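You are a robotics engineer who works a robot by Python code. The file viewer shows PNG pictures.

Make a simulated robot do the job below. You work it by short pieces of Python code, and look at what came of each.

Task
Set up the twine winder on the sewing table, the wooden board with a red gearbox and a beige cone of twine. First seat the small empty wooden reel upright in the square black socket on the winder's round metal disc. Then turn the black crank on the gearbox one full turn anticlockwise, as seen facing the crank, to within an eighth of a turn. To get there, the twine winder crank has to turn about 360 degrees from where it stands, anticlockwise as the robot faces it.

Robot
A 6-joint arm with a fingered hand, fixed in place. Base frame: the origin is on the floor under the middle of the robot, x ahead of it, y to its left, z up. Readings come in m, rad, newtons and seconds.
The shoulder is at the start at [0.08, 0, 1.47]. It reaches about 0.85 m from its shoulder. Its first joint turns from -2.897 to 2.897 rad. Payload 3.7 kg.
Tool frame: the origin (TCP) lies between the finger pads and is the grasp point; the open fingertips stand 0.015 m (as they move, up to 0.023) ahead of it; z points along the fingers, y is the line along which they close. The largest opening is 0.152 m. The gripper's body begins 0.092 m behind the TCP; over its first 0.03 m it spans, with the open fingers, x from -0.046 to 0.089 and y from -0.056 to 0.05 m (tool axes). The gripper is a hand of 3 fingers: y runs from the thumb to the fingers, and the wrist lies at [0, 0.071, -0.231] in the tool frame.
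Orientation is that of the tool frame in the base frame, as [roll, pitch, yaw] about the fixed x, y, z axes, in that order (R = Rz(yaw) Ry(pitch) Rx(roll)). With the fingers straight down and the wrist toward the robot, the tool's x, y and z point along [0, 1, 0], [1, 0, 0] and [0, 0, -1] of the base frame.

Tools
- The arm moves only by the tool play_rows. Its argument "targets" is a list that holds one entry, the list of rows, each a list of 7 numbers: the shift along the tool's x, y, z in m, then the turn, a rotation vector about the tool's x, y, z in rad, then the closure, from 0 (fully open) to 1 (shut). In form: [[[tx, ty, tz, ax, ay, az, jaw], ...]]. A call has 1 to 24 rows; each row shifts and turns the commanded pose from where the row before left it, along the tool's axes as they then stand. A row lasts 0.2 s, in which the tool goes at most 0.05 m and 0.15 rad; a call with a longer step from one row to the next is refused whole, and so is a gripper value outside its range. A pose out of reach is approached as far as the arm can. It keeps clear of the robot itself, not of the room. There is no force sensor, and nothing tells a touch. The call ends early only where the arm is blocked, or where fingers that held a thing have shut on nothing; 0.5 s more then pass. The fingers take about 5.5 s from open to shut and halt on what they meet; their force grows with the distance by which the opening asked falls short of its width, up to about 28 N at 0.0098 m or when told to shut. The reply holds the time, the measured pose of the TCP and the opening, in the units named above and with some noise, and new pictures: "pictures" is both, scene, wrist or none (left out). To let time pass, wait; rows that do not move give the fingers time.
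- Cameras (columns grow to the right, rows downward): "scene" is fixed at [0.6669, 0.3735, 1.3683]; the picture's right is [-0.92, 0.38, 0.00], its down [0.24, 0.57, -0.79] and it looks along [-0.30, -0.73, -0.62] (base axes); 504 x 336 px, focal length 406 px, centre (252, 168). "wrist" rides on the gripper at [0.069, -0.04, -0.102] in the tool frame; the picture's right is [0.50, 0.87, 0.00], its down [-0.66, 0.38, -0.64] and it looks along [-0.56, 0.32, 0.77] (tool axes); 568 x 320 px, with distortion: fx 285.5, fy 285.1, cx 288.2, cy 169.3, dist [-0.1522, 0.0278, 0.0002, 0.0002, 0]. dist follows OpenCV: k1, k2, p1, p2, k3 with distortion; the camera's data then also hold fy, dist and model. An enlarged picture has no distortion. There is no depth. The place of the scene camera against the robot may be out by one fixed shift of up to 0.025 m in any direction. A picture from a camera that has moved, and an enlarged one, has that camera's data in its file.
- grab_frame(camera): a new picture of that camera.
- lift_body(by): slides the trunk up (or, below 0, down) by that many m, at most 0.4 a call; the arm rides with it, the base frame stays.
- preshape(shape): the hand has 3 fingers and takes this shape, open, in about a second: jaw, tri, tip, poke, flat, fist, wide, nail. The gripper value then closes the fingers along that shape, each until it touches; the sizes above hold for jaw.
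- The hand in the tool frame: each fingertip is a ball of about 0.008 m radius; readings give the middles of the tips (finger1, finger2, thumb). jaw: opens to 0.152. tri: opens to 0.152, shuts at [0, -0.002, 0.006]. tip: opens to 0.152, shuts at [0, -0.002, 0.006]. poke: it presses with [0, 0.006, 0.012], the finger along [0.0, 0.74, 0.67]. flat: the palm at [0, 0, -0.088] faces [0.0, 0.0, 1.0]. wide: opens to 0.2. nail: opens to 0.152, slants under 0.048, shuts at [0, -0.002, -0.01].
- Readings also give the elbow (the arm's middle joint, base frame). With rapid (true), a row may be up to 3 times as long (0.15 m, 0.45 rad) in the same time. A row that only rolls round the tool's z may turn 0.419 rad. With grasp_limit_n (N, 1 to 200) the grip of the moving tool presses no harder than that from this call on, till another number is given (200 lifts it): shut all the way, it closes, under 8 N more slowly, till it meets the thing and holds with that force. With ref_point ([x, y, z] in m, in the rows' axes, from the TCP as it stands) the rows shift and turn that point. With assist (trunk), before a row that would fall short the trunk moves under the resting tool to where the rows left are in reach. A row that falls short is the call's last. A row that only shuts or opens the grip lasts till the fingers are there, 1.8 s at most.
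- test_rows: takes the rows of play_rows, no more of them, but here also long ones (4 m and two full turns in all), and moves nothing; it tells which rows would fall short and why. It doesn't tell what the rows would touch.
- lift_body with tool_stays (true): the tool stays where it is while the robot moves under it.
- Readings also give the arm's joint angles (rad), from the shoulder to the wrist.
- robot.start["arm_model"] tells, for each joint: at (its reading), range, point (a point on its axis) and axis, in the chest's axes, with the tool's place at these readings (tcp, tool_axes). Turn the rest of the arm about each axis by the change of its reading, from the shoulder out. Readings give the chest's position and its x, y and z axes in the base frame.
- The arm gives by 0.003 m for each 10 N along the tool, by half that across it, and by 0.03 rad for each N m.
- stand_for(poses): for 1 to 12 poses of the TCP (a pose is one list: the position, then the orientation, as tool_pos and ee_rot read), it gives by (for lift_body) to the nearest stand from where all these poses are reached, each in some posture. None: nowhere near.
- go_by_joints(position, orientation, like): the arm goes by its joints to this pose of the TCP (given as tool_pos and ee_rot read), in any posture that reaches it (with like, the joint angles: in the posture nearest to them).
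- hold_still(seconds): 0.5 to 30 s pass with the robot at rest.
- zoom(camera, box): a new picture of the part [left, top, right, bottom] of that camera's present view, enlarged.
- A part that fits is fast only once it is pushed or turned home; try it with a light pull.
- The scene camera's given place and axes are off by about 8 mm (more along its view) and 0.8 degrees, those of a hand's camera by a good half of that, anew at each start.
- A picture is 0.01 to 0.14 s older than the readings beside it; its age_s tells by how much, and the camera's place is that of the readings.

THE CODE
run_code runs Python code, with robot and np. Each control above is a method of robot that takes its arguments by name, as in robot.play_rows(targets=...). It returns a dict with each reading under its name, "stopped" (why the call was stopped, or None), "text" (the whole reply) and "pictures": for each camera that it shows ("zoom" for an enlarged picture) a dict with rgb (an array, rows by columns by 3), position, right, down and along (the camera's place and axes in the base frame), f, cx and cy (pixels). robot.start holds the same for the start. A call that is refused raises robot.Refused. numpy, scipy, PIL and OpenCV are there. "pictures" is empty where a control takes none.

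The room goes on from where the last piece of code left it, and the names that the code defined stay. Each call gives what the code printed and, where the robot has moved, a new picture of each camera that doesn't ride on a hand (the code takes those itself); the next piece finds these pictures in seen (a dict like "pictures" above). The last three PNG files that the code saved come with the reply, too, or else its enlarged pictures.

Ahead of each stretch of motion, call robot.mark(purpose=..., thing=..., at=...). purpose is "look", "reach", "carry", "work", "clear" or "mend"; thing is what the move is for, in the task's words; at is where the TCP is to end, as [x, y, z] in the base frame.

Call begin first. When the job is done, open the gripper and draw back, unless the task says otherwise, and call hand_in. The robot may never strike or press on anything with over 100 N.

Request:
begin()

```text
The code runs in /workdir/runs/start0.
time_s: 0.0
tool_pos: [0.3279, 0.0294, 0.7994]
ee_rot: [-3.141, 0.0, 1.572]
width: 0.1518
shape: jaw
fingertips: [[0.0724, 0.0418, 0.0059], [-0.0723, 0.042, 0.0057], [-0.0002, -0.085, 0.0068]]
joint angles: [-0.087, 0.134, 0.0, 1.133, 0.061, -1.963, 0.091]
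elbow: [0.1581, 0.0082, 1.1386]
trunk travel left (down, up): [-0.831, 0.009]
chest position: [-0.0008, 0.0002, 1.4749]
chest axes: [[1.0, 0.0, 0.0], [0.0, 1.0, 0.0], [0.0, 0.0, 1.0]]
at 0 s; pictures: scene
```

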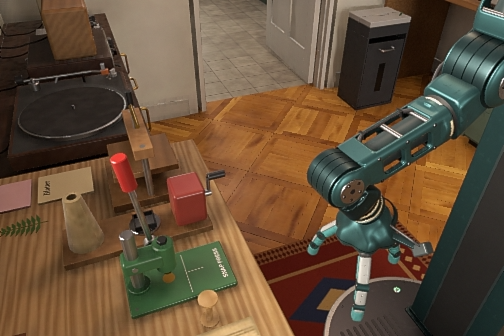

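```python
from PIL import Image
import json
s=robot.start
for k,v in s.items():
    if k!='pictures': print(k,v)
for k,p in s['pictures'].items():
    print(k,{a:b for a,b in p.items() if a!='rgb'})
def save(p,name,scale=1):
    im=Image.fromarray(np.asarray(p['rgb']).astype(np.uint8))
    if scale!=1: im=im.resize((int(im.width*scale),int(im.height*scale)),Image.LANCZOS)
    im.save(name)
r=robot.grab_frame(camera='scene'); S0=r['pictures']['scene']; save(S0,'s0.png',2.5)
r=robot.grab_frame(camera='wrist'); W0=r['pictures']['wrist']; save(W0,'w0.png',2)
print({a:b for a,b in W0.items() if a!='rgb'})
r=robot.zoom(camera='scene',box=[40,120,280,336]); Z0=r['pictures']['zoom']; save(Z0,'z0.png')
print({a:b for a,b in Z0.items() if a!='rgb'}, Z0['rgb'].shape)
```

```text
stopped None
text time_s: 0.0
tool_pos: [0.3279, 0.0294, 0.7994]
ee_rot: [-3.141, 0.0, 1.572]
width: 0.1518
shape: jaw
fingertips: [[0.0724, 0.0418, 0.0059], [-0.0723, 0.042, 0.0057], [-0.0002, -0.085, 0.0068]]
joint angles: [-0.087, 0.134, 0.0, 1.133, 0.061, -1.963, 0.091]
elbow: [0.1581, 0.0082, 1.1386]
trunk travel left (down, up): [-0.831, 0.009]
chest position: [-0.0008, 0.0002, 1.4749]
chest axes: [[1.0, 0.0, 0.0], [0.0, 1.0, 0.0], [0.0, 0.0, 1.0]]
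time_s 0.0
tool_pos [0.3279, 0.0294, 0.7994]
ee_rot [-3.141, 0.0, 1.572]
width 0.1518
shape jaw
fingertips [[0.0724, 0.0418, 0.0059], [-0.0723, 0.042, 0.0057], [-0.0002, -0.085, 0.0068]]
joint angles [-0.087, 0.134, 0.0, 1.133, 0.061, -1.963, 0.091]
elbow [0.1581, 0.0082, 1.1386]
trunk travel left (down, up) [-0.831, 0.009]
chest position [-0.0008, 0.0002, 1.4749]
chest axes [[1.0, 0.0, 0.0], [0.0, 1.0, 0.0], [0.0, 0.0, 1.0]]
arm_model {'at': [-0.08796, 0.13439, 0.0, 1.13342, 0.06091, -1.96315, 0.09041], 'range': [[-2.86234, 2.86234], [-1.15192, 2.16421], [0.0, 0.0], [0.03491, 2.56563], [-2.86234, 2.86234], [-2.00713, 0.95993], [-3.00197, 3.00197]], 'point': [[0.08, 0.0, 0.0933], [0.08, 0.0, -0.0049], [0.0937, 0.0012, -0.1064], [0.1601, 0.0071, -0.3385], [0.2293, 0.0132, -0.3969], [0.3985, 0.0281, -0.45], [0.3535, 0.028, -0.5037]], 'axis': [[0.0, 0.0, -1.0], [0.0878, -0.9961, 0.0], [0.0, 0.0, 0.0], [0.0878, -0.9961, 0.0], [0.9507, 0.0838, -0.2985], [0.0695, -0.9959, -0.0581], [-0.6427, -0.0002, -0.7661]], 'slides': [False, False, False, False, False, False, False], 'tcp': [0.3279, 0.028, -0.6806], 'tool_axes': [[-0.0003, 1.0, 0.0], [1.0, 0.0003, 0.0001], [0.0001, 0.0, -1.0]]}
scene {'position': array([0.6669, 0.3735, 1.3683]), 'right': array([-0.9238,  0.3828,  0.    ]), 'down': array([ 0.2355,  0.5683, -0.7884]), 'along': array([-0.3018, -0.7283, -0.6152]), 'f': 406.2, 'cx': 252.0, 'cy': 168.0, 'age_s': 0.05}
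wrist {'position': array([0.2885, 0.0989, 0.9023]), 'right': array([ 8.661e-01,  4.999e-01, -6.000e-04]), 'down': array([ 0.3826, -0.6621,  0.6444]), 'along': array([ 0.3218, -0.5583, -0.7647]), 'f': 285.5, 'cx': 288.2, 'cy': 169.3, 'fy': 285.1, 'dist': array([-0.1522,  0.0278,  0.0002,  0.0002,  0.    ]), 'model': 'radial', 'age_s': 0.051}
{'position': array([0.2885, 0.0989, 0.9023]), 'right': array([ 8.661e-01,  4.999e-01, -6.000e-04]), 'down': array([ 0.3826, -0.6621,  0.6444]), 'along': array([ 0.3218, -0.5583, -0.7647]), 'f': 285.5, 'cx': 288.2, 'cy': 169.3, 'fy': 285.1, 'dist': array([-0.1522,  0.0278,  0.0002,  0.0002,  0.    ]), 'model': 'radial', 'age_s': 0.051}
{'position': array([0.6669, 0.3735, 1.3683]), 'right': array([-0.9238,  0.3828,  0.    ]), 'down': array([ 0.2355,  0.5683, -0.7884]), 'along': array([-0.3018, -0.7283, -0.6152]), 'f': 631.8, 'cx': 392.0, 'cy': 74.7, 'age_s': 0.05} (336, 504, 3)
at 0 s; pictures: s0.png, w0.png, z0.png
```

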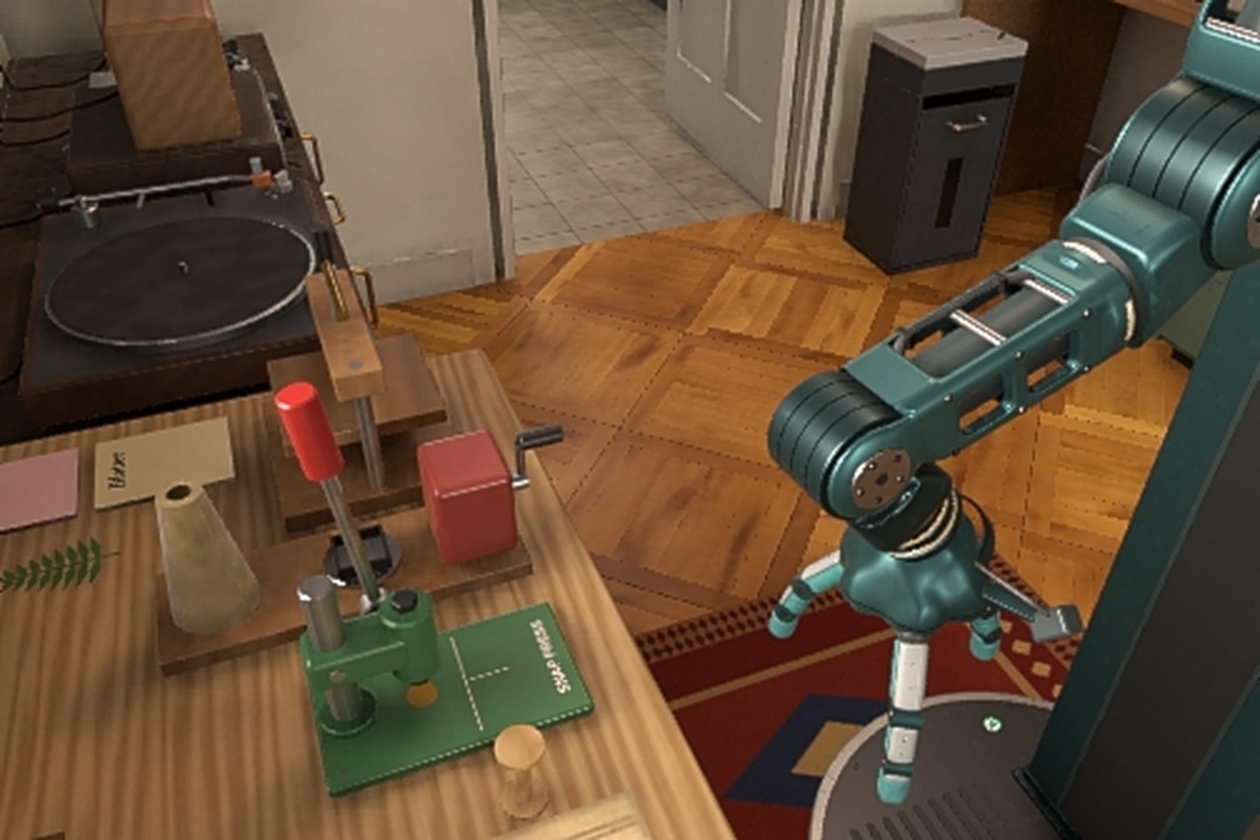

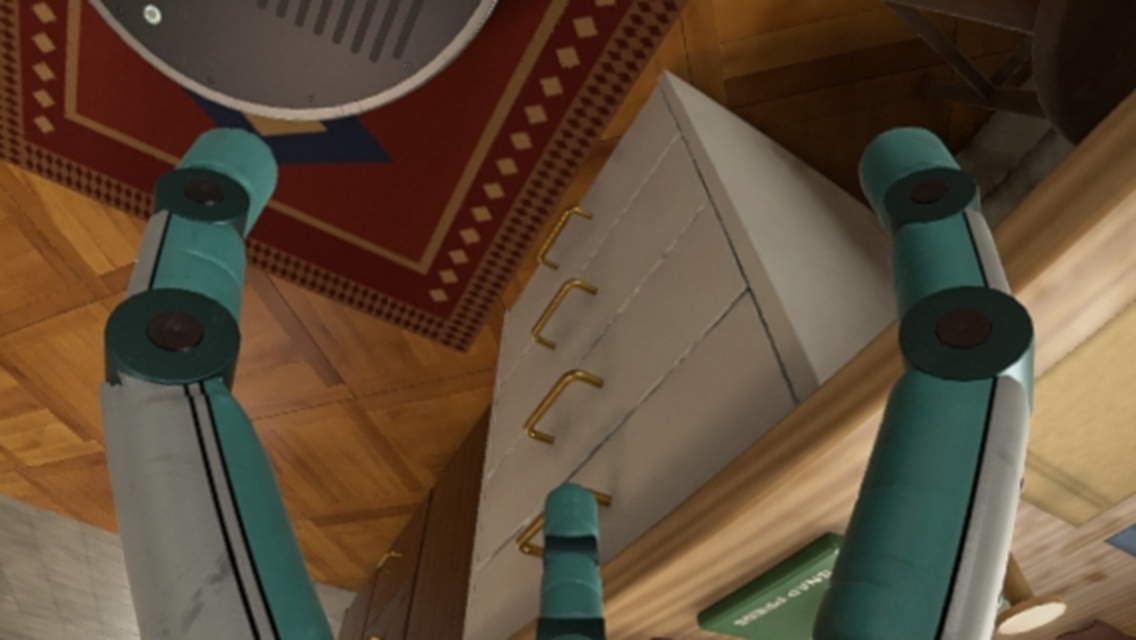

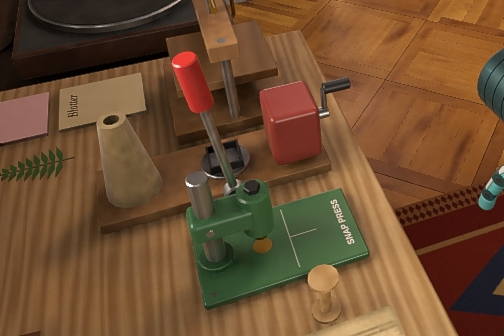

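```python
def zoom(cam,box,name=None,scale=2):
    r=robot.zoom(camera=cam,box=box); p=r['pictures']['zoom']
    if name: save(p,name,scale)
    return p
Zreel=zoom('scene',[166,280,250,336],'zreel.png')
Zsock=zoom('scene',[104,194,188,250],'zsock.png')
Zcr=zoom('scene',[155,160,245,220],'zcr.png')
for p in (Zreel,Zsock,Zcr): print(p['f'],p['cx'],p['cy'])
```

```text
2436.9 516.0 -672.0
2436.9 888.0 -156.0
2274.5 543.2 44.8
at 0 s; pictures: zreel.png, zsock.png, zcr.png
```

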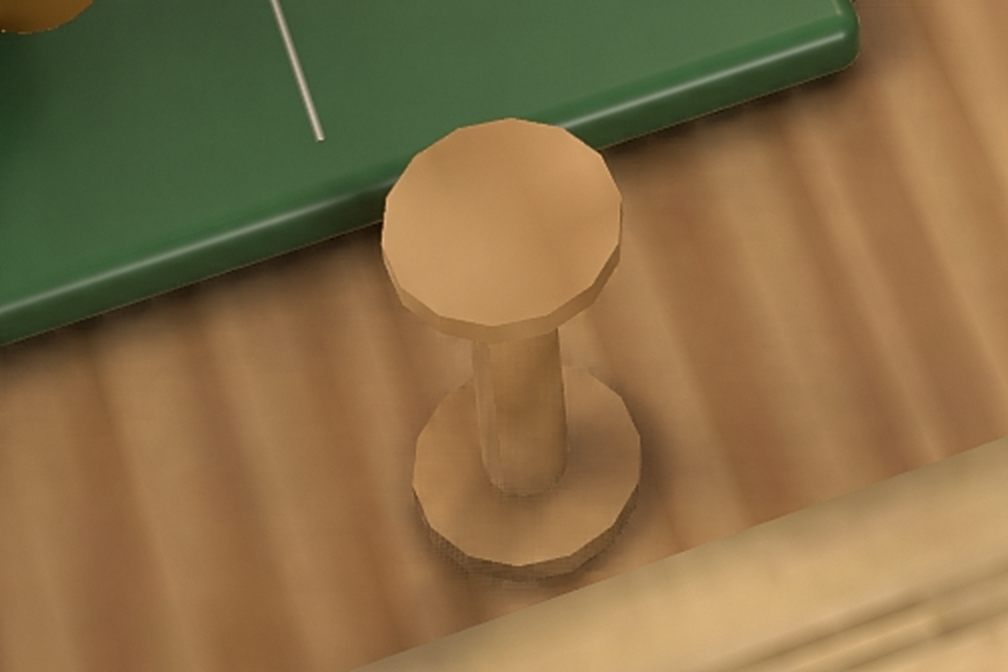

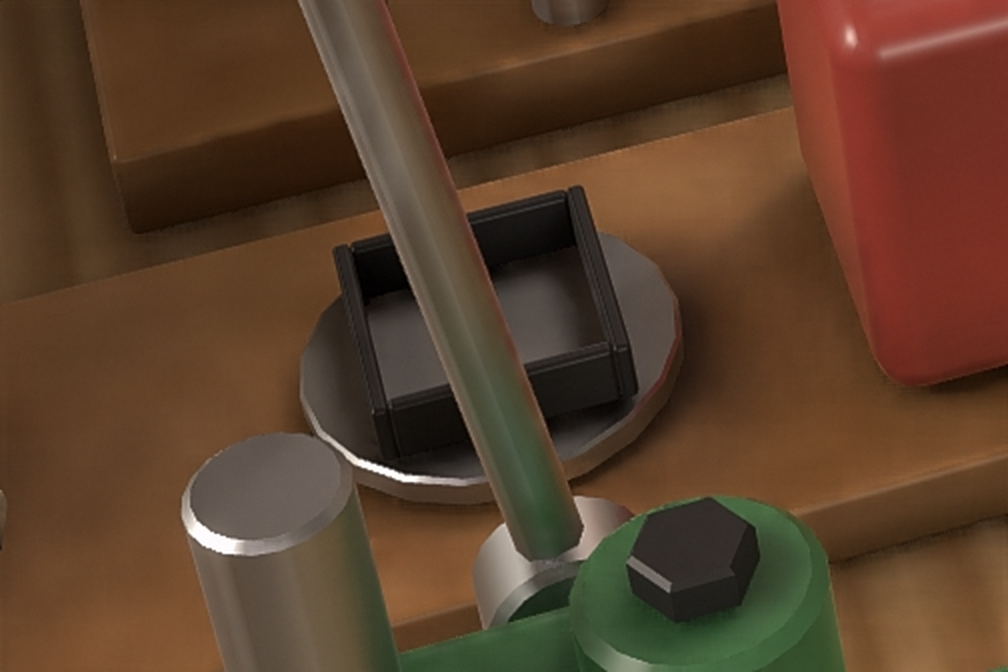

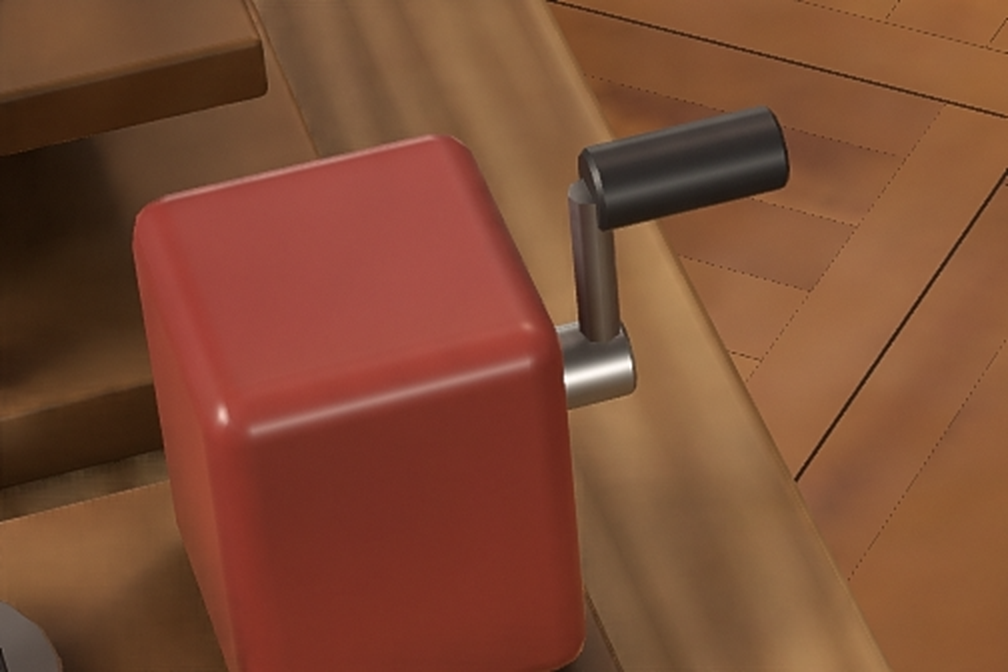

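```python
Wreel=zoom('wrist',[460,255,568,320],'wreel.png')
Wsp=zoom('wrist',[330,245,460,320],'wsp.png')
Zsp=zoom('scene',[115,228,250,318],'zsp.png')
for p in (Wreel,Wsp,Zsp): print({a:b for a,b in p.items() if a!='rgb'},p['rgb'].shape)
```

```text
{'position': array([0.2885, 0.0989, 0.9023]), 'right': array([ 8.661e-01,  4.999e-01, -6.000e-04]), 'down': array([ 0.3826, -0.6621,  0.6444]), 'along': array([ 0.3218, -0.5583, -0.7647]), 'f': 978.8, 'cx': -623.0, 'cy': -317.0, 'age_s': 0.051} (319, 568, 3)
{'position': array([0.2885, 0.0989, 0.9023]), 'right': array([ 8.661e-01,  4.999e-01, -6.000e-04]), 'down': array([ 0.3826, -0.6621,  0.6444]), 'along': array([ 0.3218, -0.5583, -0.7647]), 'f': 997.0, 'cx': -124.6, 'cy': -268.5, 'age_s': 0.051} (319, 568, 3)
{'position': array([0.6669, 0.3735, 1.3683]), 'right': array([-0.9238,  0.3828,  0.    ]), 'down': array([ 0.2355,  0.5683, -0.7884]), 'along': array([-0.3018, -0.7283, -0.6152]), 'f': 1516.3, 'cx': 511.5, 'cy': -224.0, 'age_s': 0.05} (336, 504, 3)
at 0 s; pictures: wreel.png, wsp.png, zsp.png
```

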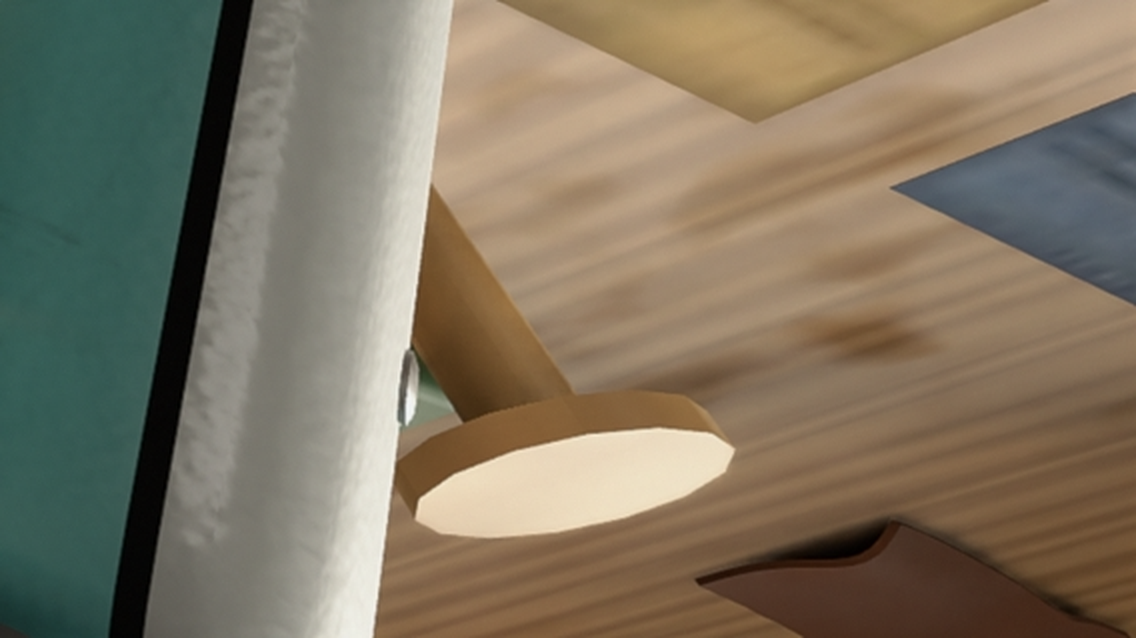

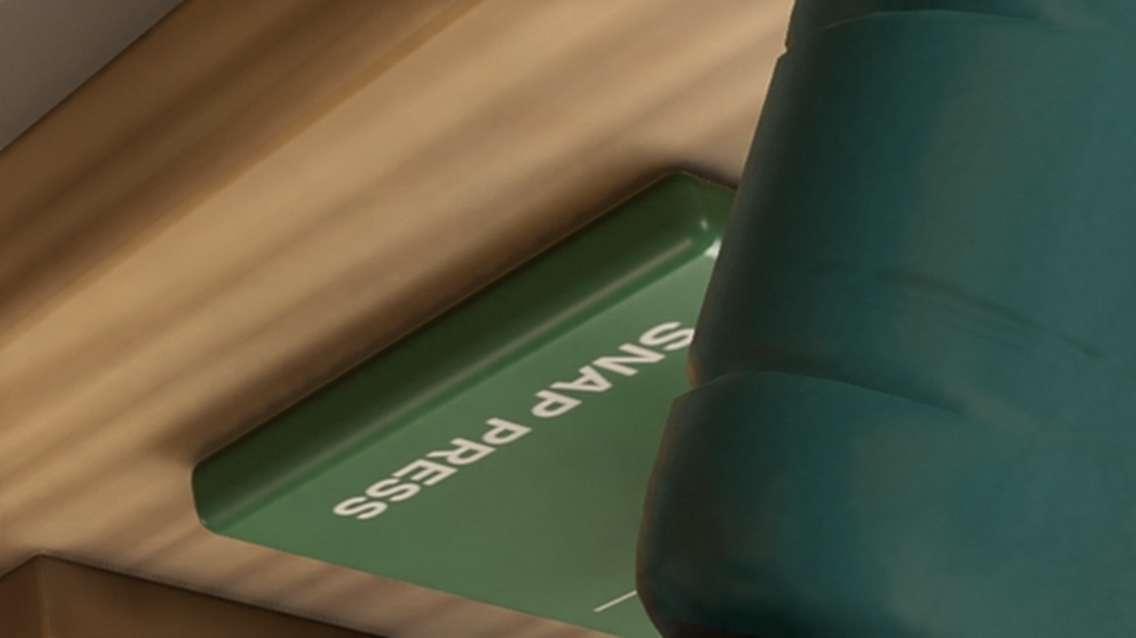

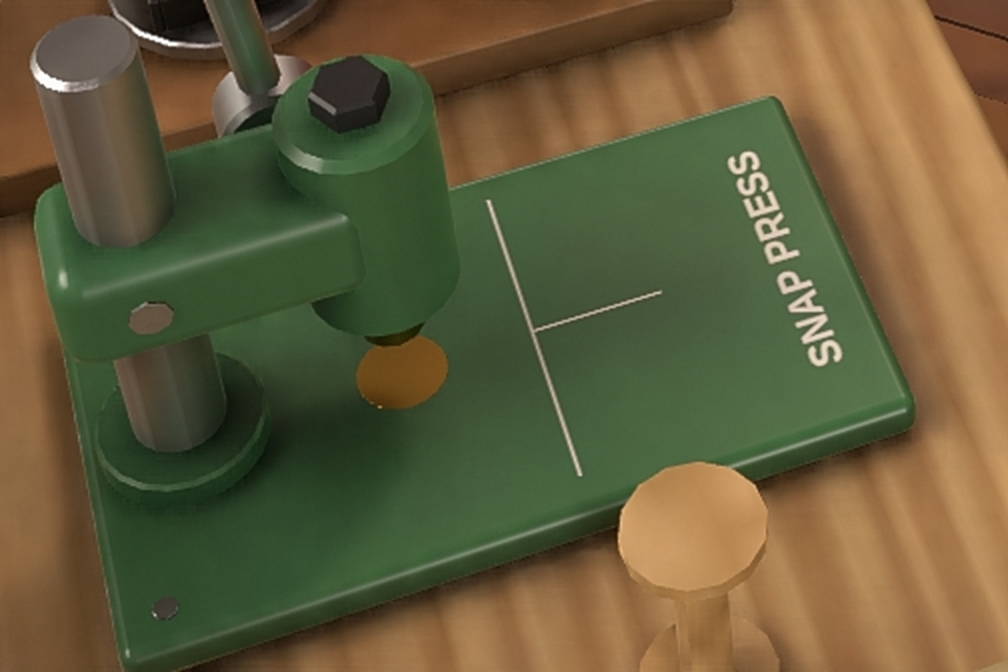

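```python
import cv2
from scipy.spatial.transform import Rotation as Rot
np.set_printoptions(precision=4,suppress=True,linewidth=160)
def ray(p,u,v):
    if 'dist' in p:
        K=np.array([[p['f'],0,p['cx']],[0,p['fy'],p['cy']],[0,0,1]])
        x,y=cv2.undistortPoints(np.array([[[u,v]]],float),K,np.array(p['dist']))[0,0]
    else:
        x,y=(u-p['cx'])/p['f'],(v-p['cy'])/p['f']
    d=x*np.array(p['right'])+y*np.array(p['down'])+np.array(p['along'])
    return np.array(p['position']),d/np.linalg.norm(d)
def proj(p,X):
    d=np.array(X)-p['position']; c=np.array([d@p['right'],d@p['down'],d@p['along']])
    if 'dist' in p:
        K=np.array([[p['f'],0,p['cx']],[0,p['fy'],p['cy']],[0,0,1]])
        return cv2.projectPoints(c[None],np.zeros(3),np.zeros(3),K,np.array(p['dist']))[0][0,0]
    return np.array([p['cx']+p['f']*c[0]/c[2],p['cy']+p['f']*c[1]/c[2]])
def tri(*rays):
    A=np.zeros((3,3));b=np.zeros(3)
    for o,d in rays:
        M=np.eye(3)-np.outer(d,d);A+=M;b+=M@o
    X=np.linalg.solve(A,b)
    return X,[round(float(np.linalg.norm(np.cross(X-o,d))),4) for o,d in rays]
def onz(r,z):
    o,d=r; return o+d*(z-o[2])/d[2]
R2=lambda p,u,v: ray(p,u/2,v/2)
print('reel top',tri(R2(Zreel,502,222),R2(Wreel,575,483)))
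print('line end',tri(R2(Zsp,489,201),R2(Wsp,596,610)))
print('last S',tri(R2(Zsp,744,161),R2(Wsp,360,508)))
print('A',tri(R2(Zsp,803,305),R2(Wsp,588,380)))
print('board corner',tri(R2(Zsp,732,12),R2(Wsp,41,555)))
Rt=Rot.from_euler('xyz',s['ee_rot']).as_matrix()
for t in s['fingertips']:
    X=np.array(s['tool_pos'])+Rt@np.array(t); print(X,proj(S0,X),proj(W0,X)*2)
Zf1=zoom('scene',[290,215,374,271],'zf1.png')
Zf2=zoom('scene',[320,280,404,336],'zf2.png')
Zf3=zoom('scene',[360,225,444,281],'zf3.png')
for t in s['fingertips']:
    X=np.array(s['tool_pos'])+Rt@np.array(t); print([proj(z,X)*2 for z in (Zf1,Zf2,Zf3)])
```

```text
reel top (array([ 0.5863, -0.0038,  0.8134]), [0.0017, 0.0017])
line end (array([ 0.598 , -0.1466,  0.7669]), [0.0023, 0.0023])
last S (array([ 0.5342, -0.1337,  0.7678]), [0.0024, 0.0024])
A (array([ 0.5352, -0.0857,  0.7668]), [0.0026, 0.0026])
board corner (array([ 0.5179, -0.1942,  0.7574]), [0.0026, 0.0026])
[0.3696 0.1019 0.7935] [360.107  312.9463] [926.7205 138.6794]
[ 0.37   -0.0428  0.7937] [314.5415 247.7324] [575.7443 503.0289]
[0.2429 0.0291 0.7927] [396.0162 255.7127] [217.1506 136.4413]
[array([ 841.124 , 1175.1409]), array([481.124 , 395.1409]), array([   1.124 , 1055.1409])]
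[array([294.4055, 392.6708]), array([ -65.5945, -387.3292]), array([-545.5945,  272.6708])]
[array([1271.9813,  488.4223]), array([ 911.9813, -291.5777]), array([431.9813, 368.4223])]
at 0 s; pictures: zf1.png, zf2.png, zf3.png
```

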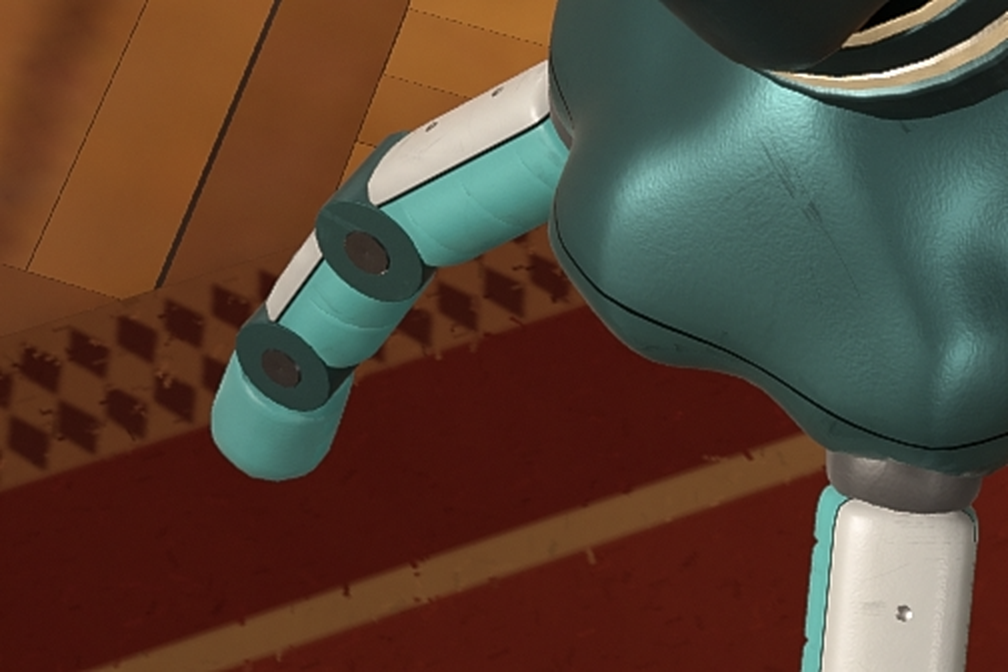

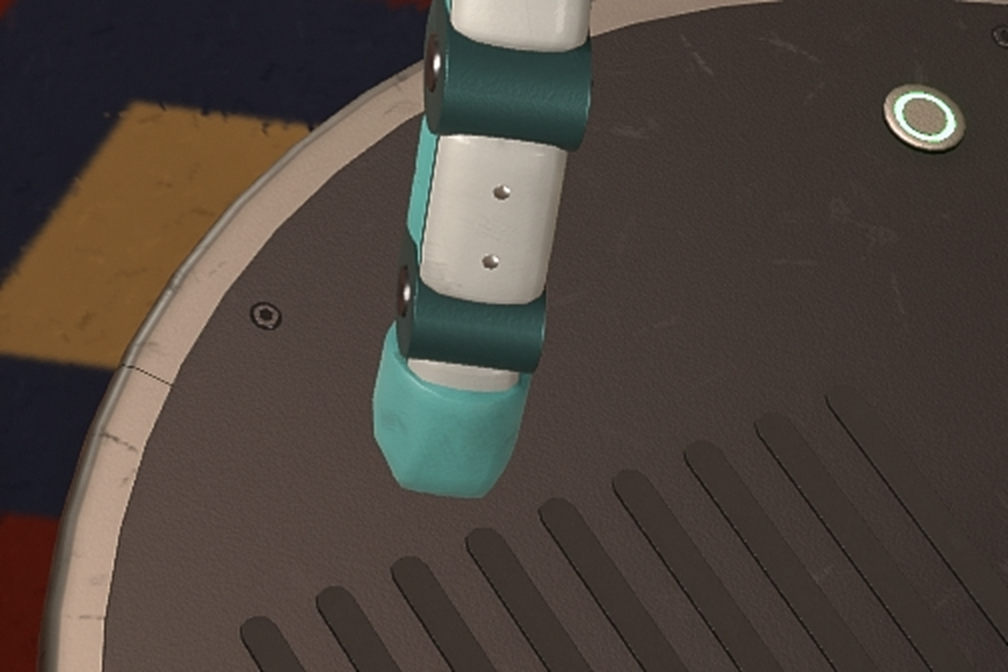

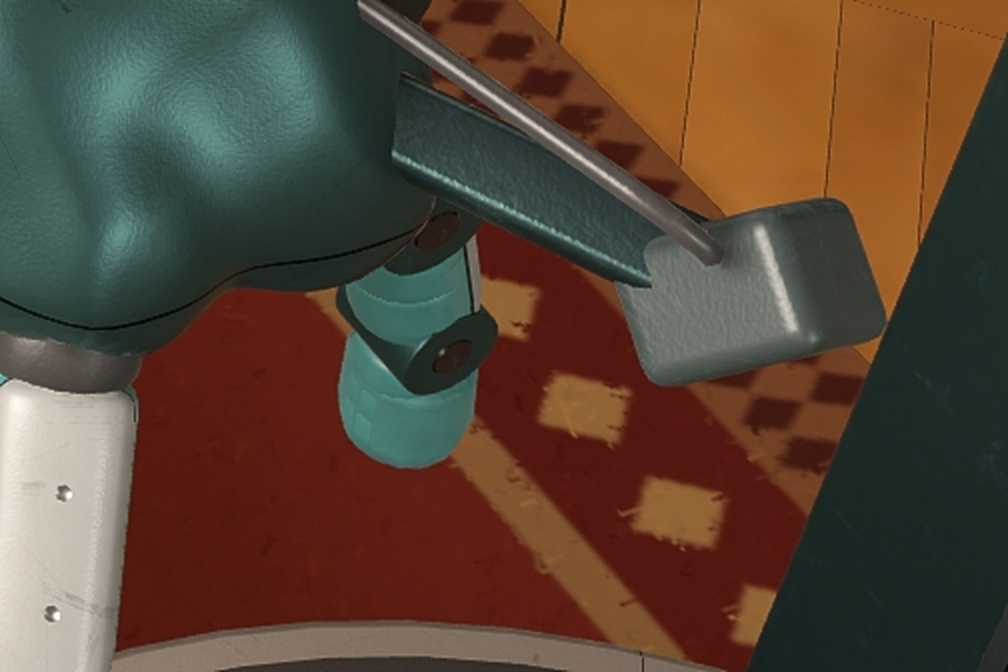

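```python
zt=0.755
print('reel base top',onz(R2(Zreel,527,464),zt+0.004))
for z in (0.78,0.79,0.80):
    c=[onz(R2(Zsock,*q),z) for q in [(335,248),(582,187),(630,347),(372,412)]]
    print(z,np.mean(c,0),[round(np.linalg.norm(c[i]-c[(i+1)%4]),4) for i in range(4)],np.degrees(np.arctan2(*(c[0]-c[1])[1::-1])))
S=lambda u,v: ray(S0,u/2.5,v/2.5)
for n,q,z in [('board near right',(531,572),zt),('board near left',(165,675),zt),('table corner',(482,349),zt),('table edge',(730,836),zt),('cone base',(213,598),zt+.015),('snap col base',(347,712),zt+.017),('snap die',(422,693),zt+.012),('flower base NL',(288,531),zt)]:
    print(n,onz(S(*q),z))
Za=zoom('scene',[90,85,210,215],'za.png')
Zb=zoom('scene',[90,145,230,290],'zb.png')
Zc=zoom('scene',[150,160,255,240],'zc.png')
```

```text
reel base top [ 0.5872 -0.0005  0.759 ]
0.78 [ 0.6448 -0.2522  0.78  ] [np.float64(0.0421), np.float64(0.0414), np.float64(0.0425), np.float64(0.0411)] -1.6514968086464605
0.79 [ 0.6452 -0.2416  0.79  ] [np.float64(0.0414), np.float64(0.0407), np.float64(0.0417), np.float64(0.0404)] -1.6514968086464643
0.8 [ 0.6456 -0.231   0.8   ] [np.float64(0.0407), np.float64(0.04), np.float64(0.041), np.float64(0.0397)] -1.6514968086467807
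board near right [ 0.5193 -0.1958  0.755 ]
board near left [ 0.8029 -0.2004  0.755 ]
table corner [ 0.4658 -0.5286  0.755 ]
table edge [0.4732 0.0742 0.755 ]
cone base [ 0.7613 -0.2506  0.77  ]
snap col base [ 0.6834 -0.1022  0.772 ]
snap die [ 0.6311 -0.1019  0.767 ]
flower base NL [ 0.6976 -0.3218  0.755 ]
at 0 s; pictures: za.png, zb.png, zc.png
```

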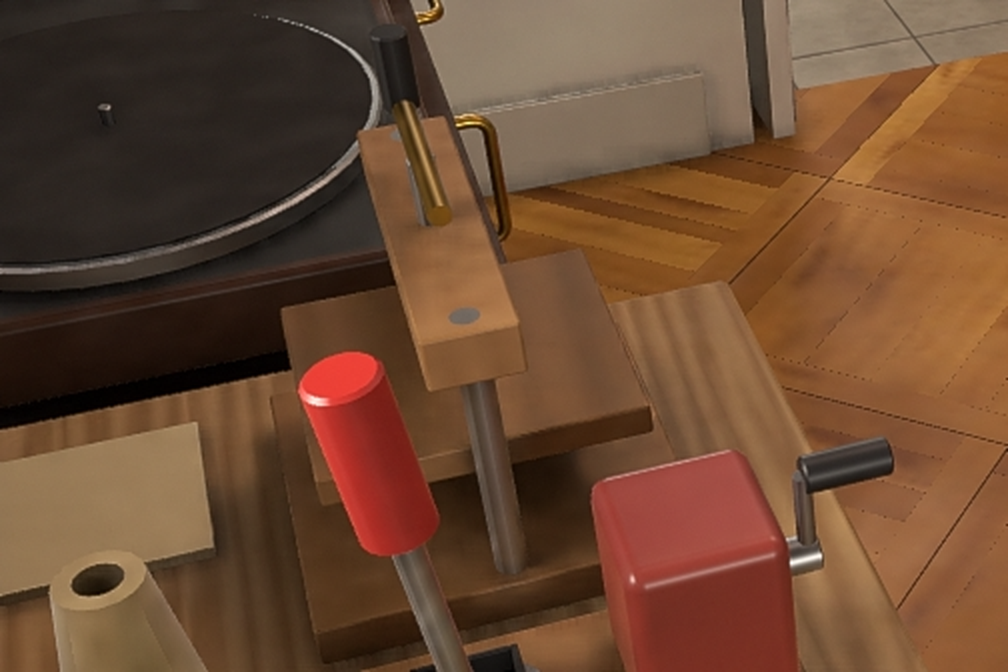

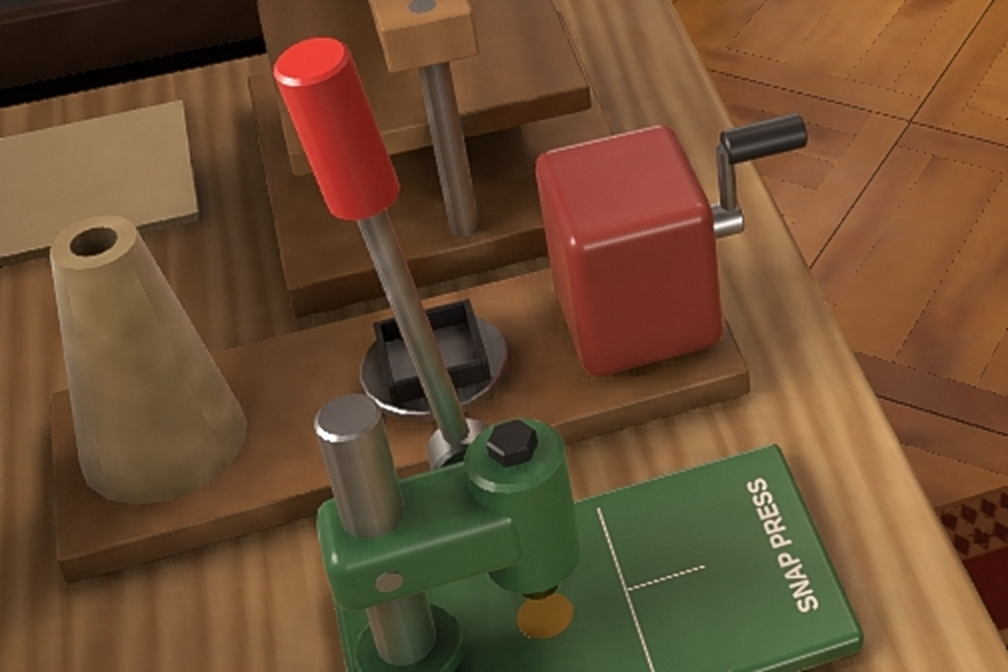

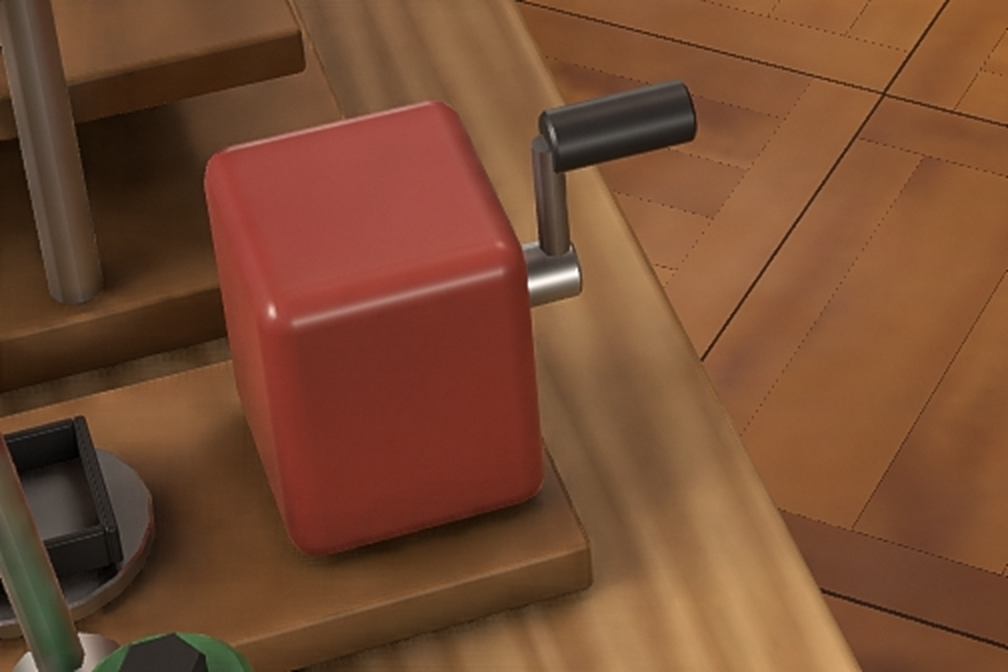

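```python
def ony(r,y):
    o,d=r; return o+d*(y-o[1])/d[1]
def onx(r,x):
    o,d=r; return o+d*(x-o[0])/d[0]
print('board corner bottom',onz(R2(Zc,592,583),zt),' top',ony(R2(Zc,590,545),-0.1945))
print('board far edge',onz(R2(Zc,100,390),0.771),onz(R2(Zb,53,397),0.771),onz(R2(Zb,60,553),0.771))
print('gear bottom',onz(R2(Zc,305,560),0.771),onz(R2(Zc,545,500),0.771))
print('gear top',ony(R2(Zc,272,325),-0.213),ony(R2(Zc,520,262),-0.212))
print('shaft end',ony(R2(Zcr,630,360),-0.241),'handle root',ony(R2(Zcr,595,189),-0.241),'handle end',ony(R2(Zcr,777,147),-0.241))
print('lever pivot',ony(R2(Zb,462,455),-0.128),'handle bottom',ony(R2(Zb,365,195),-0.128),'top',ony(R2(Zb,312,62),-0.128))
print('snap col top',ony(R2(Zb,348,416),-0.102),'ram top',ony(R2(Zb,512,437),-0.102))
print('flower post base',onz(R2(Za,511,567),0.775))
print('flower post top',ony(R2(Za,464,316),-0.335),'beam corner',ony(R2(Za,419,346),-0.32),ony(R2(Za,519,326),-0.32))
print('cone top',ony(R2(Zb,94,240),-0.247))
print('flower handle', onx(R2(Za,441,214),0.615), onx(R2(Za,388,33),0.615))
am=s['arm_model']
```

```text
board corner bottom [ 0.5187 -0.1937  0.755 ]  top [ 0.5182 -0.1945  0.7672]
board far edge [ 0.6171 -0.2902  0.771 ] [ 0.8008 -0.2905  0.771 ] [ 0.8018 -0.2002  0.771 ]
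gear bottom [ 0.5839 -0.2124  0.771 ] [ 0.5246 -0.2096  0.771 ]
gear top [ 0.5829 -0.213   0.8462] [ 0.5245 -0.212   0.8464]
shaft end [ 0.5033 -0.241   0.8132] handle root [ 0.5071 -0.241   0.8551] handle end [ 0.4728 -0.241   0.8542]
lever pivot [ 0.6471 -0.128   0.837 ] handle bottom [ 0.6588 -0.128   0.9677] top [ 0.6646 -0.128   1.0235]
snap col top [ 0.6812 -0.102   0.8982] ram top [ 0.6302 -0.102   0.8662]
flower post base [ 0.6158 -0.3254  0.775 ]
flower post top [ 0.6136 -0.335   0.8977] beam corner [ 0.6333 -0.32    0.8986] [ 0.5951 -0.32    0.8977]
cone top [ 0.7575 -0.247   0.8831]
flower handle [ 0.615  -0.3271  0.9495] [ 0.615  -0.4087  0.9853]
at 0 s; pictures: none, as the robot has not moved
```

```python
from scipy.optimize import least_squares
q0=np.array(am['at']); PT=np.array(am['point']); AX=np.array(am['axis']); RG=np.array(am['range'])
T0=np.array(am['tcp']); A0=np.array(am['tool_axes']).T
chest=np.array(s['chest position'])
def fk(q,ch=chest):
    R=np.eye(3);t=np.zeros(3);pts=[]
    for i in range(7):
        pts.append(R@PT[i]+t+ch)
        if i==2: continue
        Ri=Rot.from_rotvec(AX[i]/np.linalg.norm(AX[i])*(q[i]-q0[i])).as_matrix()
        t=t+R@(PT[i]-Ri@PT[i]);R=R@Ri
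    return R@T0+t+ch,R@A0,pts
idx=[0,1,3,4,5,6]
def ik(p,R,qi=q0,ch=chest):
    def f(x):
        q=np.zeros(7);q[idx]=x
        a,B,_=fk(q,ch); return np.r_[a-p,0.3*Rot.from_matrix(B@R.T).as_rotvec()]
    r=least_squares(f,np.clip(np.array(qi)[idx],RG[idx,0]+1e-3,RG[idx,1]-1e-3),bounds=(RG[idx,0],RG[idx,1]))
    q=np.zeros(7);q[idx]=r.x
    return q,round(float(np.linalg.norm(r.fun)),4)
Rdown=np.array([[0,1,0],[1,0,0],[0,0,-1.]]).T
def ori(yaw=0,pitch=0,roll=0):
    # pitch: degrees that fingers lean forward from straight down
    return Rot.from_euler('z',yaw,degrees=True).as_matrix()@Rot.from_euler('y',-pitch,degrees=True).as_matrix()@Rdown@Rot.from_euler('z',roll,degrees=True).as_matrix()
print(fk(q0)[0])
for yaw in (0,15,30):
    for p in ([.586,-.003,.86],[.586,-.003,.81],[.56,-.12,.93],[.645,-.243,.93],[.645,-.243,.83]):
        print(yaw,p,*ik(np.array(p),ori(yaw)))
for pitch in (45,60,75,90):
  for roll in (0,60,-60,90,-90):
    q=q0;out=[]
    for p in ([.485,-.241,.855],[.485,-.2,.813],[.485,-.241,.771],[.485,-.283,.813]):
        q,e=ik(np.array(p),ori(0,pitch,roll),q); out.append(e)
    print(pitch,roll,q,out)
```

```text
[0.3271 0.0282 0.7943]
0 [0.586, -0.003, 0.86] [ 0.0054  0.8709  0.      0.2351 -0.0035 -1.6725 -0.0049] 0.0669
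0 [0.586, -0.003, 0.81] [ 0.0054  0.804   0.      0.2352 -0.0035 -1.5649 -0.0046] 0.091
0 [0.56, -0.12, 0.93] [ 0.2149  0.9618  0.      0.2351 -0.1426 -1.822  -0.2052] 0.0287
0 [0.645, -0.243, 0.93] [ 0.3672  1.0229  0.      0.2351 -0.2371 -1.6923 -0.3401] 0.1116
0 [0.645, -0.243, 0.83] [ 0.3695  0.8916  0.      0.235  -0.2331 -1.5045 -0.3048] 0.1516
15 [0.586, -0.003, 0.86] [-0.025   0.8692  0.      0.2351 -0.1522 -1.6577 -0.2057] 0.0655
15 [0.586, -0.003, 0.81] [-0.024   0.8022  0.      0.2351 -0.1512 -1.5507 -0.1933] 0.0897
15 [0.56, -0.12, 0.93] [ 0.1841  0.9577  0.      0.2351 -0.2881 -1.7803 -0.4195] 0.0247
15 [0.645, -0.243, 0.93] [ 0.3446  1.0173  0.      0.235  -0.3773 -1.6312 -0.5506] 0.1058
15 [0.645, -0.243, 0.83] [ 0.3485  0.8855  0.      0.235  -0.3744 -1.448  -0.4947] 0.1463
30 [0.586, -0.003, 0.86] [-0.0539  0.8643  0.      0.235  -0.2951 -1.6157 -0.4022] 0.0615
30 [0.586, -0.003, 0.81] [-0.0521  0.7971  0.      0.235  -0.2942 -1.5103 -0.3783] 0.0859
30 [0.56, -0.12, 0.93] [ 0.1561  0.9511  0.      0.235  -0.4207 -1.7121 -0.625 ] 0.0179
30 [0.645, -0.243, 0.93] [ 0.3254  1.0096  0.      0.235  -0.5012 -1.5446 -0.7513] 0.0975
30 [0.645, -0.243, 0.83] [ 0.3307  0.8769  0.      0.235  -0.504  -1.3672 -0.6768] 0.1389
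45 0 [ 0.7687  0.5313  0.      0.4857  0.0743 -0.9553 -0.8099] [0.0, 0.0, 0.0089, 0.0]
45 60 [ 0.8947  0.6401  0.      0.2354  0.6643 -1.2106 -0.4169] [0.0, 0.0, 0.039, 0.0288]
45 -60 [ 0.6922  0.2931  0.      0.7956 -0.5131 -0.4826 -1.114 ] [0.0, 0.0, 0.0, 0.0]
45 90 [ 0.9468  0.6064  0.      0.2355  0.9741 -1.2944 -0.1557] [0.0, 0.0054, 0.0508, 0.04]
45 -90 [ 0.7194  0.268   0.      0.7157 -1.6448 -0.1272 -0.4145] [0.0, 0.0, 0.0052, 0.0]
60 0 [ 0.8642  0.5568  0.      0.2353  0.4687 -0.6122 -1.226 ] [0.0, 0.0, 0.0158, 0.0005]
60 60 [ 0.9689  0.5703  0.      0.2355  0.864  -1.1682 -0.7145] [0.0, 0.0077, 0.0532, 0.0411]
60 -60 [ 0.7816  0.3206  0.      0.5338 -1.4024 -0.0415 -0.1187] [0.0, 0.0, 0.015, 0.0]
60 90 [ 1.009   0.5417  0.      0.2355  1.1302 -1.3279 -0.4204] [0.0139, 0.0272, 0.0719, 0.0595]
60 -90 [ 0.7258  0.2767  0.      0.5258 -2.8623 -0.3655  0.9624] [0.0, 0.0, 0.0322, 0.023]
75 0 [ 0.9347  0.4808  0.      0.2354  0.9809 -0.5448 -1.7366] [0.0, 0.0, 0.0394, 0.0226]
75 60 [ 1.0235  0.5079  0.      0.2355  1.0553 -1.1752 -0.98  ] [0.0207, 0.0353, 0.0797, 0.066]
75 -60 [ 0.8409  0.3861  0.      0.235  -0.2505  0.3936 -1.1843] [0.0, 0.0034, 0.0461, 0.0245]
75 90 [ 1.0519  0.4865  0.      0.2355  1.2642 -1.3874 -0.6404] [0.0445, 0.0595, 0.103, 0.0891]
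75 -90 [ 0.676   0.2782  0.      0.3847 -2.8623 -0.6519  1.1617] [0.0266, 0.0282, 0.0707, 0.06]
90 0 [ 0.9786  0.4216  0.      0.2356  1.4101 -0.6045 -2.1441] [0.0111, 0.0305, 0.0737, 0.0558]
90 60 [ 1.0582  0.4566  0.      0.2355  1.2234 -1.2196 -1.1987] [0.0554, 0.0716, 0.1145, 0.0996]
90 -60 [ 0.8691  0.3409  0.      0.235  -0.3178  0.5846 -1.0164] [0.0202, 0.0438, 0.0845, 0.0625]
90 90 [ 1.0769  0.4417  0.      0.2356  1.3785 -1.4632 -0.8194] [0.0819, 0.0983, 0.1406, 0.1255]
90 -90 [ 0.646   0.2697  0.      0.3067 -2.8623 -0.862   1.3476] [0.0566, 0.0702, 0.1115, 0.097]
at 0 s; pictures: none, as the robot has not moved
```

```python
P=[([.586,-.003,.86],0),([.586,-.003,.81],0),([.56,-.12,.93],0),([.645,-.243,.90],0),([.645,-.243,.828],0)]
for dz in (-.15,-.2,-.22,-.25,-.28,-.32):
    ch=chest+[0,0,dz]
    print('dz',dz)
    for yaw in (0,20):
        for p,_ in P:
            print('  ',yaw,p,*ik(np.array(p),ori(yaw),q0,ch))
eul=lambda R: Rot.from_matrix(R).as_euler('xyz').tolist()
print(robot.stand_for(poses=[list(p)+eul(ori(0)) for p,_ in P])['text'])
```

```text
dz -0.15
   0 [0.586, -0.003, 0.86] [ 0.0054  1.0896  0.      0.2352 -0.0039 -1.9998 -0.0059] 0.0111
   0 [0.586, -0.003, 0.81] [ 0.0054  1.0141  0.      0.2352 -0.0037 -1.8918 -0.0055] 0.0269
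   0 [0.56, -0.12, 0.93] [ 0.2157  1.2747  0.      0.0349 -0.1521 -2.0071 -0.2323] 0.0151
   0 [0.645, -0.243, 0.9] [ 0.3653  1.1932  0.      0.2351 -0.2522 -1.9178 -0.3891] 0.078
   0 [0.645, -0.243, 0.828] [ 0.3663  1.0897  0.      0.235  -0.2417 -1.7836 -0.3588] 0.0963
   20 [0.586, -0.003, 0.86] [-0.0366  1.0875  0.      0.235  -0.2166 -1.9702 -0.3296] 0.0082
   20 [0.586, -0.003, 0.81] [-0.0363  1.0117  0.      0.2351 -0.209  -1.8637 -0.3087] 0.0242
   20 [0.56, -0.12, 0.93] [ 0.1736  1.2761  0.      0.0349 -0.3519 -1.961  -0.5484] 0.0204
   20 [0.645, -0.243, 0.9] [ 0.3345  1.187   0.      0.235  -0.4385 -1.8222 -0.7024] 0.0689
   20 [0.645, -0.243, 0.828] [ 0.3362  1.0824  0.      0.235  -0.4255 -1.6931 -0.651 ] 0.0876
dz -0.2
   0 [0.586, -0.003, 0.86] [ 0.0054  1.2471  0.      0.0517 -0.0038 -1.9968 -0.0059] 0.0
   0 [0.586, -0.003, 0.81] [ 0.0054  1.0896  0.      0.2352 -0.0039 -1.9998 -0.0059] 0.0111
   0 [0.56, -0.12, 0.93] [ 0.2223  1.3289  0.      0.0349 -0.1594 -2.0071 -0.2562] 0.0453
   0 [0.645, -0.243, 0.9] [ 0.3648  1.2671  0.      0.2349 -0.2622 -2.0071 -0.412 ] 0.0688
   0 [0.645, -0.243, 0.828] [ 0.3656  1.1612  0.      0.2351 -0.2485 -1.8773 -0.3795] 0.083
   20 [0.586, -0.003, 0.86] [-0.0367  1.2525  0.      0.0349 -0.2148 -1.9582 -0.3245] 0.0025
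   20 [0.586, -0.003, 0.81] [-0.0366  1.0875  0.      0.235  -0.2166 -1.9702 -0.3296] 0.0082
   20 [0.56, -0.12, 0.93] [ 0.1811  1.3462  0.      0.0349 -0.3659 -2.0071 -0.5927] 0.0338
   20 [0.645, -0.243, 0.9] [ 0.3337  1.2616  0.      0.235  -0.4516 -1.9078 -0.7402] 0.0595
   20 [0.645, -0.243, 0.828] [ 0.335   1.1546  0.      0.235  -0.4338 -1.7833 -0.6863] 0.074
dz -0.22
   0 [0.586, -0.003, 0.86] [ 0.0054  1.2804  0.      0.0349 -0.0039 -2.0071 -0.006 ] 0.0078
   0 [0.586, -0.003, 0.81] [ 0.0054  1.1463  0.      0.1752 -0.0039 -2.0071 -0.0059] 0.0057
   0 [0.56, -0.12, 0.93] [ 0.225   1.3518  0.      0.0349 -0.1627 -2.0071 -0.2666] 0.058
   0 [0.645, -0.243, 0.9] [ 0.3652  1.3173  0.      0.1841 -0.2632 -2.0071 -0.4138] 0.0661
   0 [0.645, -0.243, 0.828] [ 0.3654  1.1903  0.      0.235  -0.2518 -1.9141 -0.3882] 0.0785
   20 [0.586, -0.003, 0.86] [-0.0367  1.2844  0.      0.0349 -0.2183 -1.9985 -0.3332] 0.0069
   20 [0.586, -0.003, 0.81] [-0.0367  1.1222  0.      0.2263 -0.2199 -2.0071 -0.3374] 0.0027
   20 [0.56, -0.12, 0.93] [ 0.1866  1.3708  0.      0.0349 -0.3718 -2.0071 -0.6142] 0.0431
   20 [0.645, -0.243, 0.9] [ 0.3334  1.2919  0.      0.235  -0.4578 -1.9408 -0.7559] 0.0565
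   20 [0.645, -0.243, 0.828] [ 0.3346  1.184   0.      0.235  -0.438  -1.8187 -0.7009] 0.0694
dz -0.25
   0 [0.586, -0.003, 0.86] [ 0.0055  1.3116  0.      0.0349 -0.004  -2.0071 -0.0064] 0.0282
   0 [0.586, -0.003, 0.81] [ 0.0054  1.2471  0.      0.0517 -0.0038 -1.9968 -0.0059] 0.0
   0 [0.56, -0.12, 0.93] [ 0.2292  1.3875  0.      0.0349 -0.1682 -2.0071 -0.2831] 0.0767
   0 [0.645, -0.243, 0.9] [ 0.3657  1.3929  0.      0.1093 -0.2644 -2.0071 -0.4162] 0.0636
   0 [0.645, -0.243, 0.828] [ 0.365   1.2344  0.      0.235  -0.2575 -1.9683 -0.4018] 0.0725
   20 [0.586, -0.003, 0.86] [-0.0321  1.3192  0.      0.0349 -0.2239 -2.0071 -0.3516] 0.0208
   20 [0.586, -0.003, 0.81] [-0.0367  1.2525  0.      0.0349 -0.2148 -1.9582 -0.3245] 0.0025
   20 [0.56, -0.12, 0.93] [ 0.1949  1.4092  0.      0.0349 -0.3815 -2.0071 -0.6476] 0.0584
   20 [0.645, -0.243, 0.9] [ 0.3331  1.3375  0.      0.235  -0.4681 -1.9888 -0.7799] 0.0529
   20 [0.645, -0.243, 0.828] [ 0.334   1.2286  0.      0.235  -0.4454 -1.8706 -0.7233] 0.0633
dz -0.28
   0 [0.586, -0.003, 0.86] [ 0.0056  1.3443  0.      0.0349 -0.0041 -2.0071 -0.0068] 0.0482
   0 [0.586, -0.003, 0.81] [ 0.0055  1.2906  0.      0.0349 -0.0039 -2.0071 -0.0061] 0.0146
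   0 [0.56, -0.12, 0.93] [ 0.2334  1.4248  0.      0.0349 -0.1743 -2.0071 -0.3007] 0.0948
   0 [0.645, -0.243, 0.9] [ 0.3661  1.468   0.      0.0374 -0.2657 -2.0071 -0.4187] 0.0627
   0 [0.645, -0.243, 0.828] [ 0.365   1.2872  0.      0.2145 -0.2626 -2.0071 -0.4127] 0.0676
   20 [0.586, -0.003, 0.86] [-0.0267  1.3531  0.      0.0349 -0.2302 -2.0071 -0.372 ] 0.0396
   20 [0.586, -0.003, 0.81] [-0.0357  1.2974  0.      0.0349 -0.2201 -2.0071 -0.3387] 0.0097
   20 [0.56, -0.12, 0.93] [ 0.203   1.4493  0.      0.0349 -0.3922 -2.0071 -0.6824] 0.074
   20 [0.645, -0.243, 0.9] [ 0.3334  1.402   0.      0.1899 -0.4738 -2.0071 -0.7923] 0.0505
   20 [0.645, -0.243, 0.828] [ 0.3336  1.2737  0.      0.235  -0.454  -1.9211 -0.7465] 0.0582
dz -0.32
   0 [0.586, -0.003, 0.86] [ 0.0058  1.3902  0.      0.0349 -0.0043 -2.0071 -0.0073] 0.074
   0 [0.586, -0.003, 0.81] [ 0.0056  1.3332  0.      0.0349 -0.0041 -2.0071 -0.0066] 0.0416
   0 [0.56, -0.12, 0.93] [ 0.2392  1.4772  0.      0.0349 -0.1836 -2.0071 -0.3262] 0.118
   0 [0.645, -0.243, 0.9] [ 0.3712  1.5153  0.      0.0349 -0.2745 -2.0071 -0.4438] 0.0668
   0 [0.645, -0.243, 0.828] [ 0.3657  1.3879  0.      0.1142 -0.2644 -2.0071 -0.4161] 0.0637
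   20 [0.586, -0.003, 0.86] [-0.0195  1.4009  0.      0.0349 -0.2395 -2.0071 -0.4012] 0.0641
   20 [0.586, -0.003, 0.81] [-0.0285  1.3416  0.      0.0349 -0.228  -2.0071 -0.3651] 0.0333
   20 [0.56, -0.12, 0.93] [ 0.2134  1.5054  0.      0.0349 -0.408  -2.0071 -0.7309] 0.0941
   20 [0.645, -0.243, 0.9] [ 0.3343  1.5029  0.      0.0954 -0.4766 -2.0071 -0.7984] 0.05
   20 [0.645, -0.243, 0.828] [ 0.3331  1.3345  0.      0.235  -0.4674 -1.9857 -0.7783] 0.0531
by: None
at 0 s; pictures: scene
```

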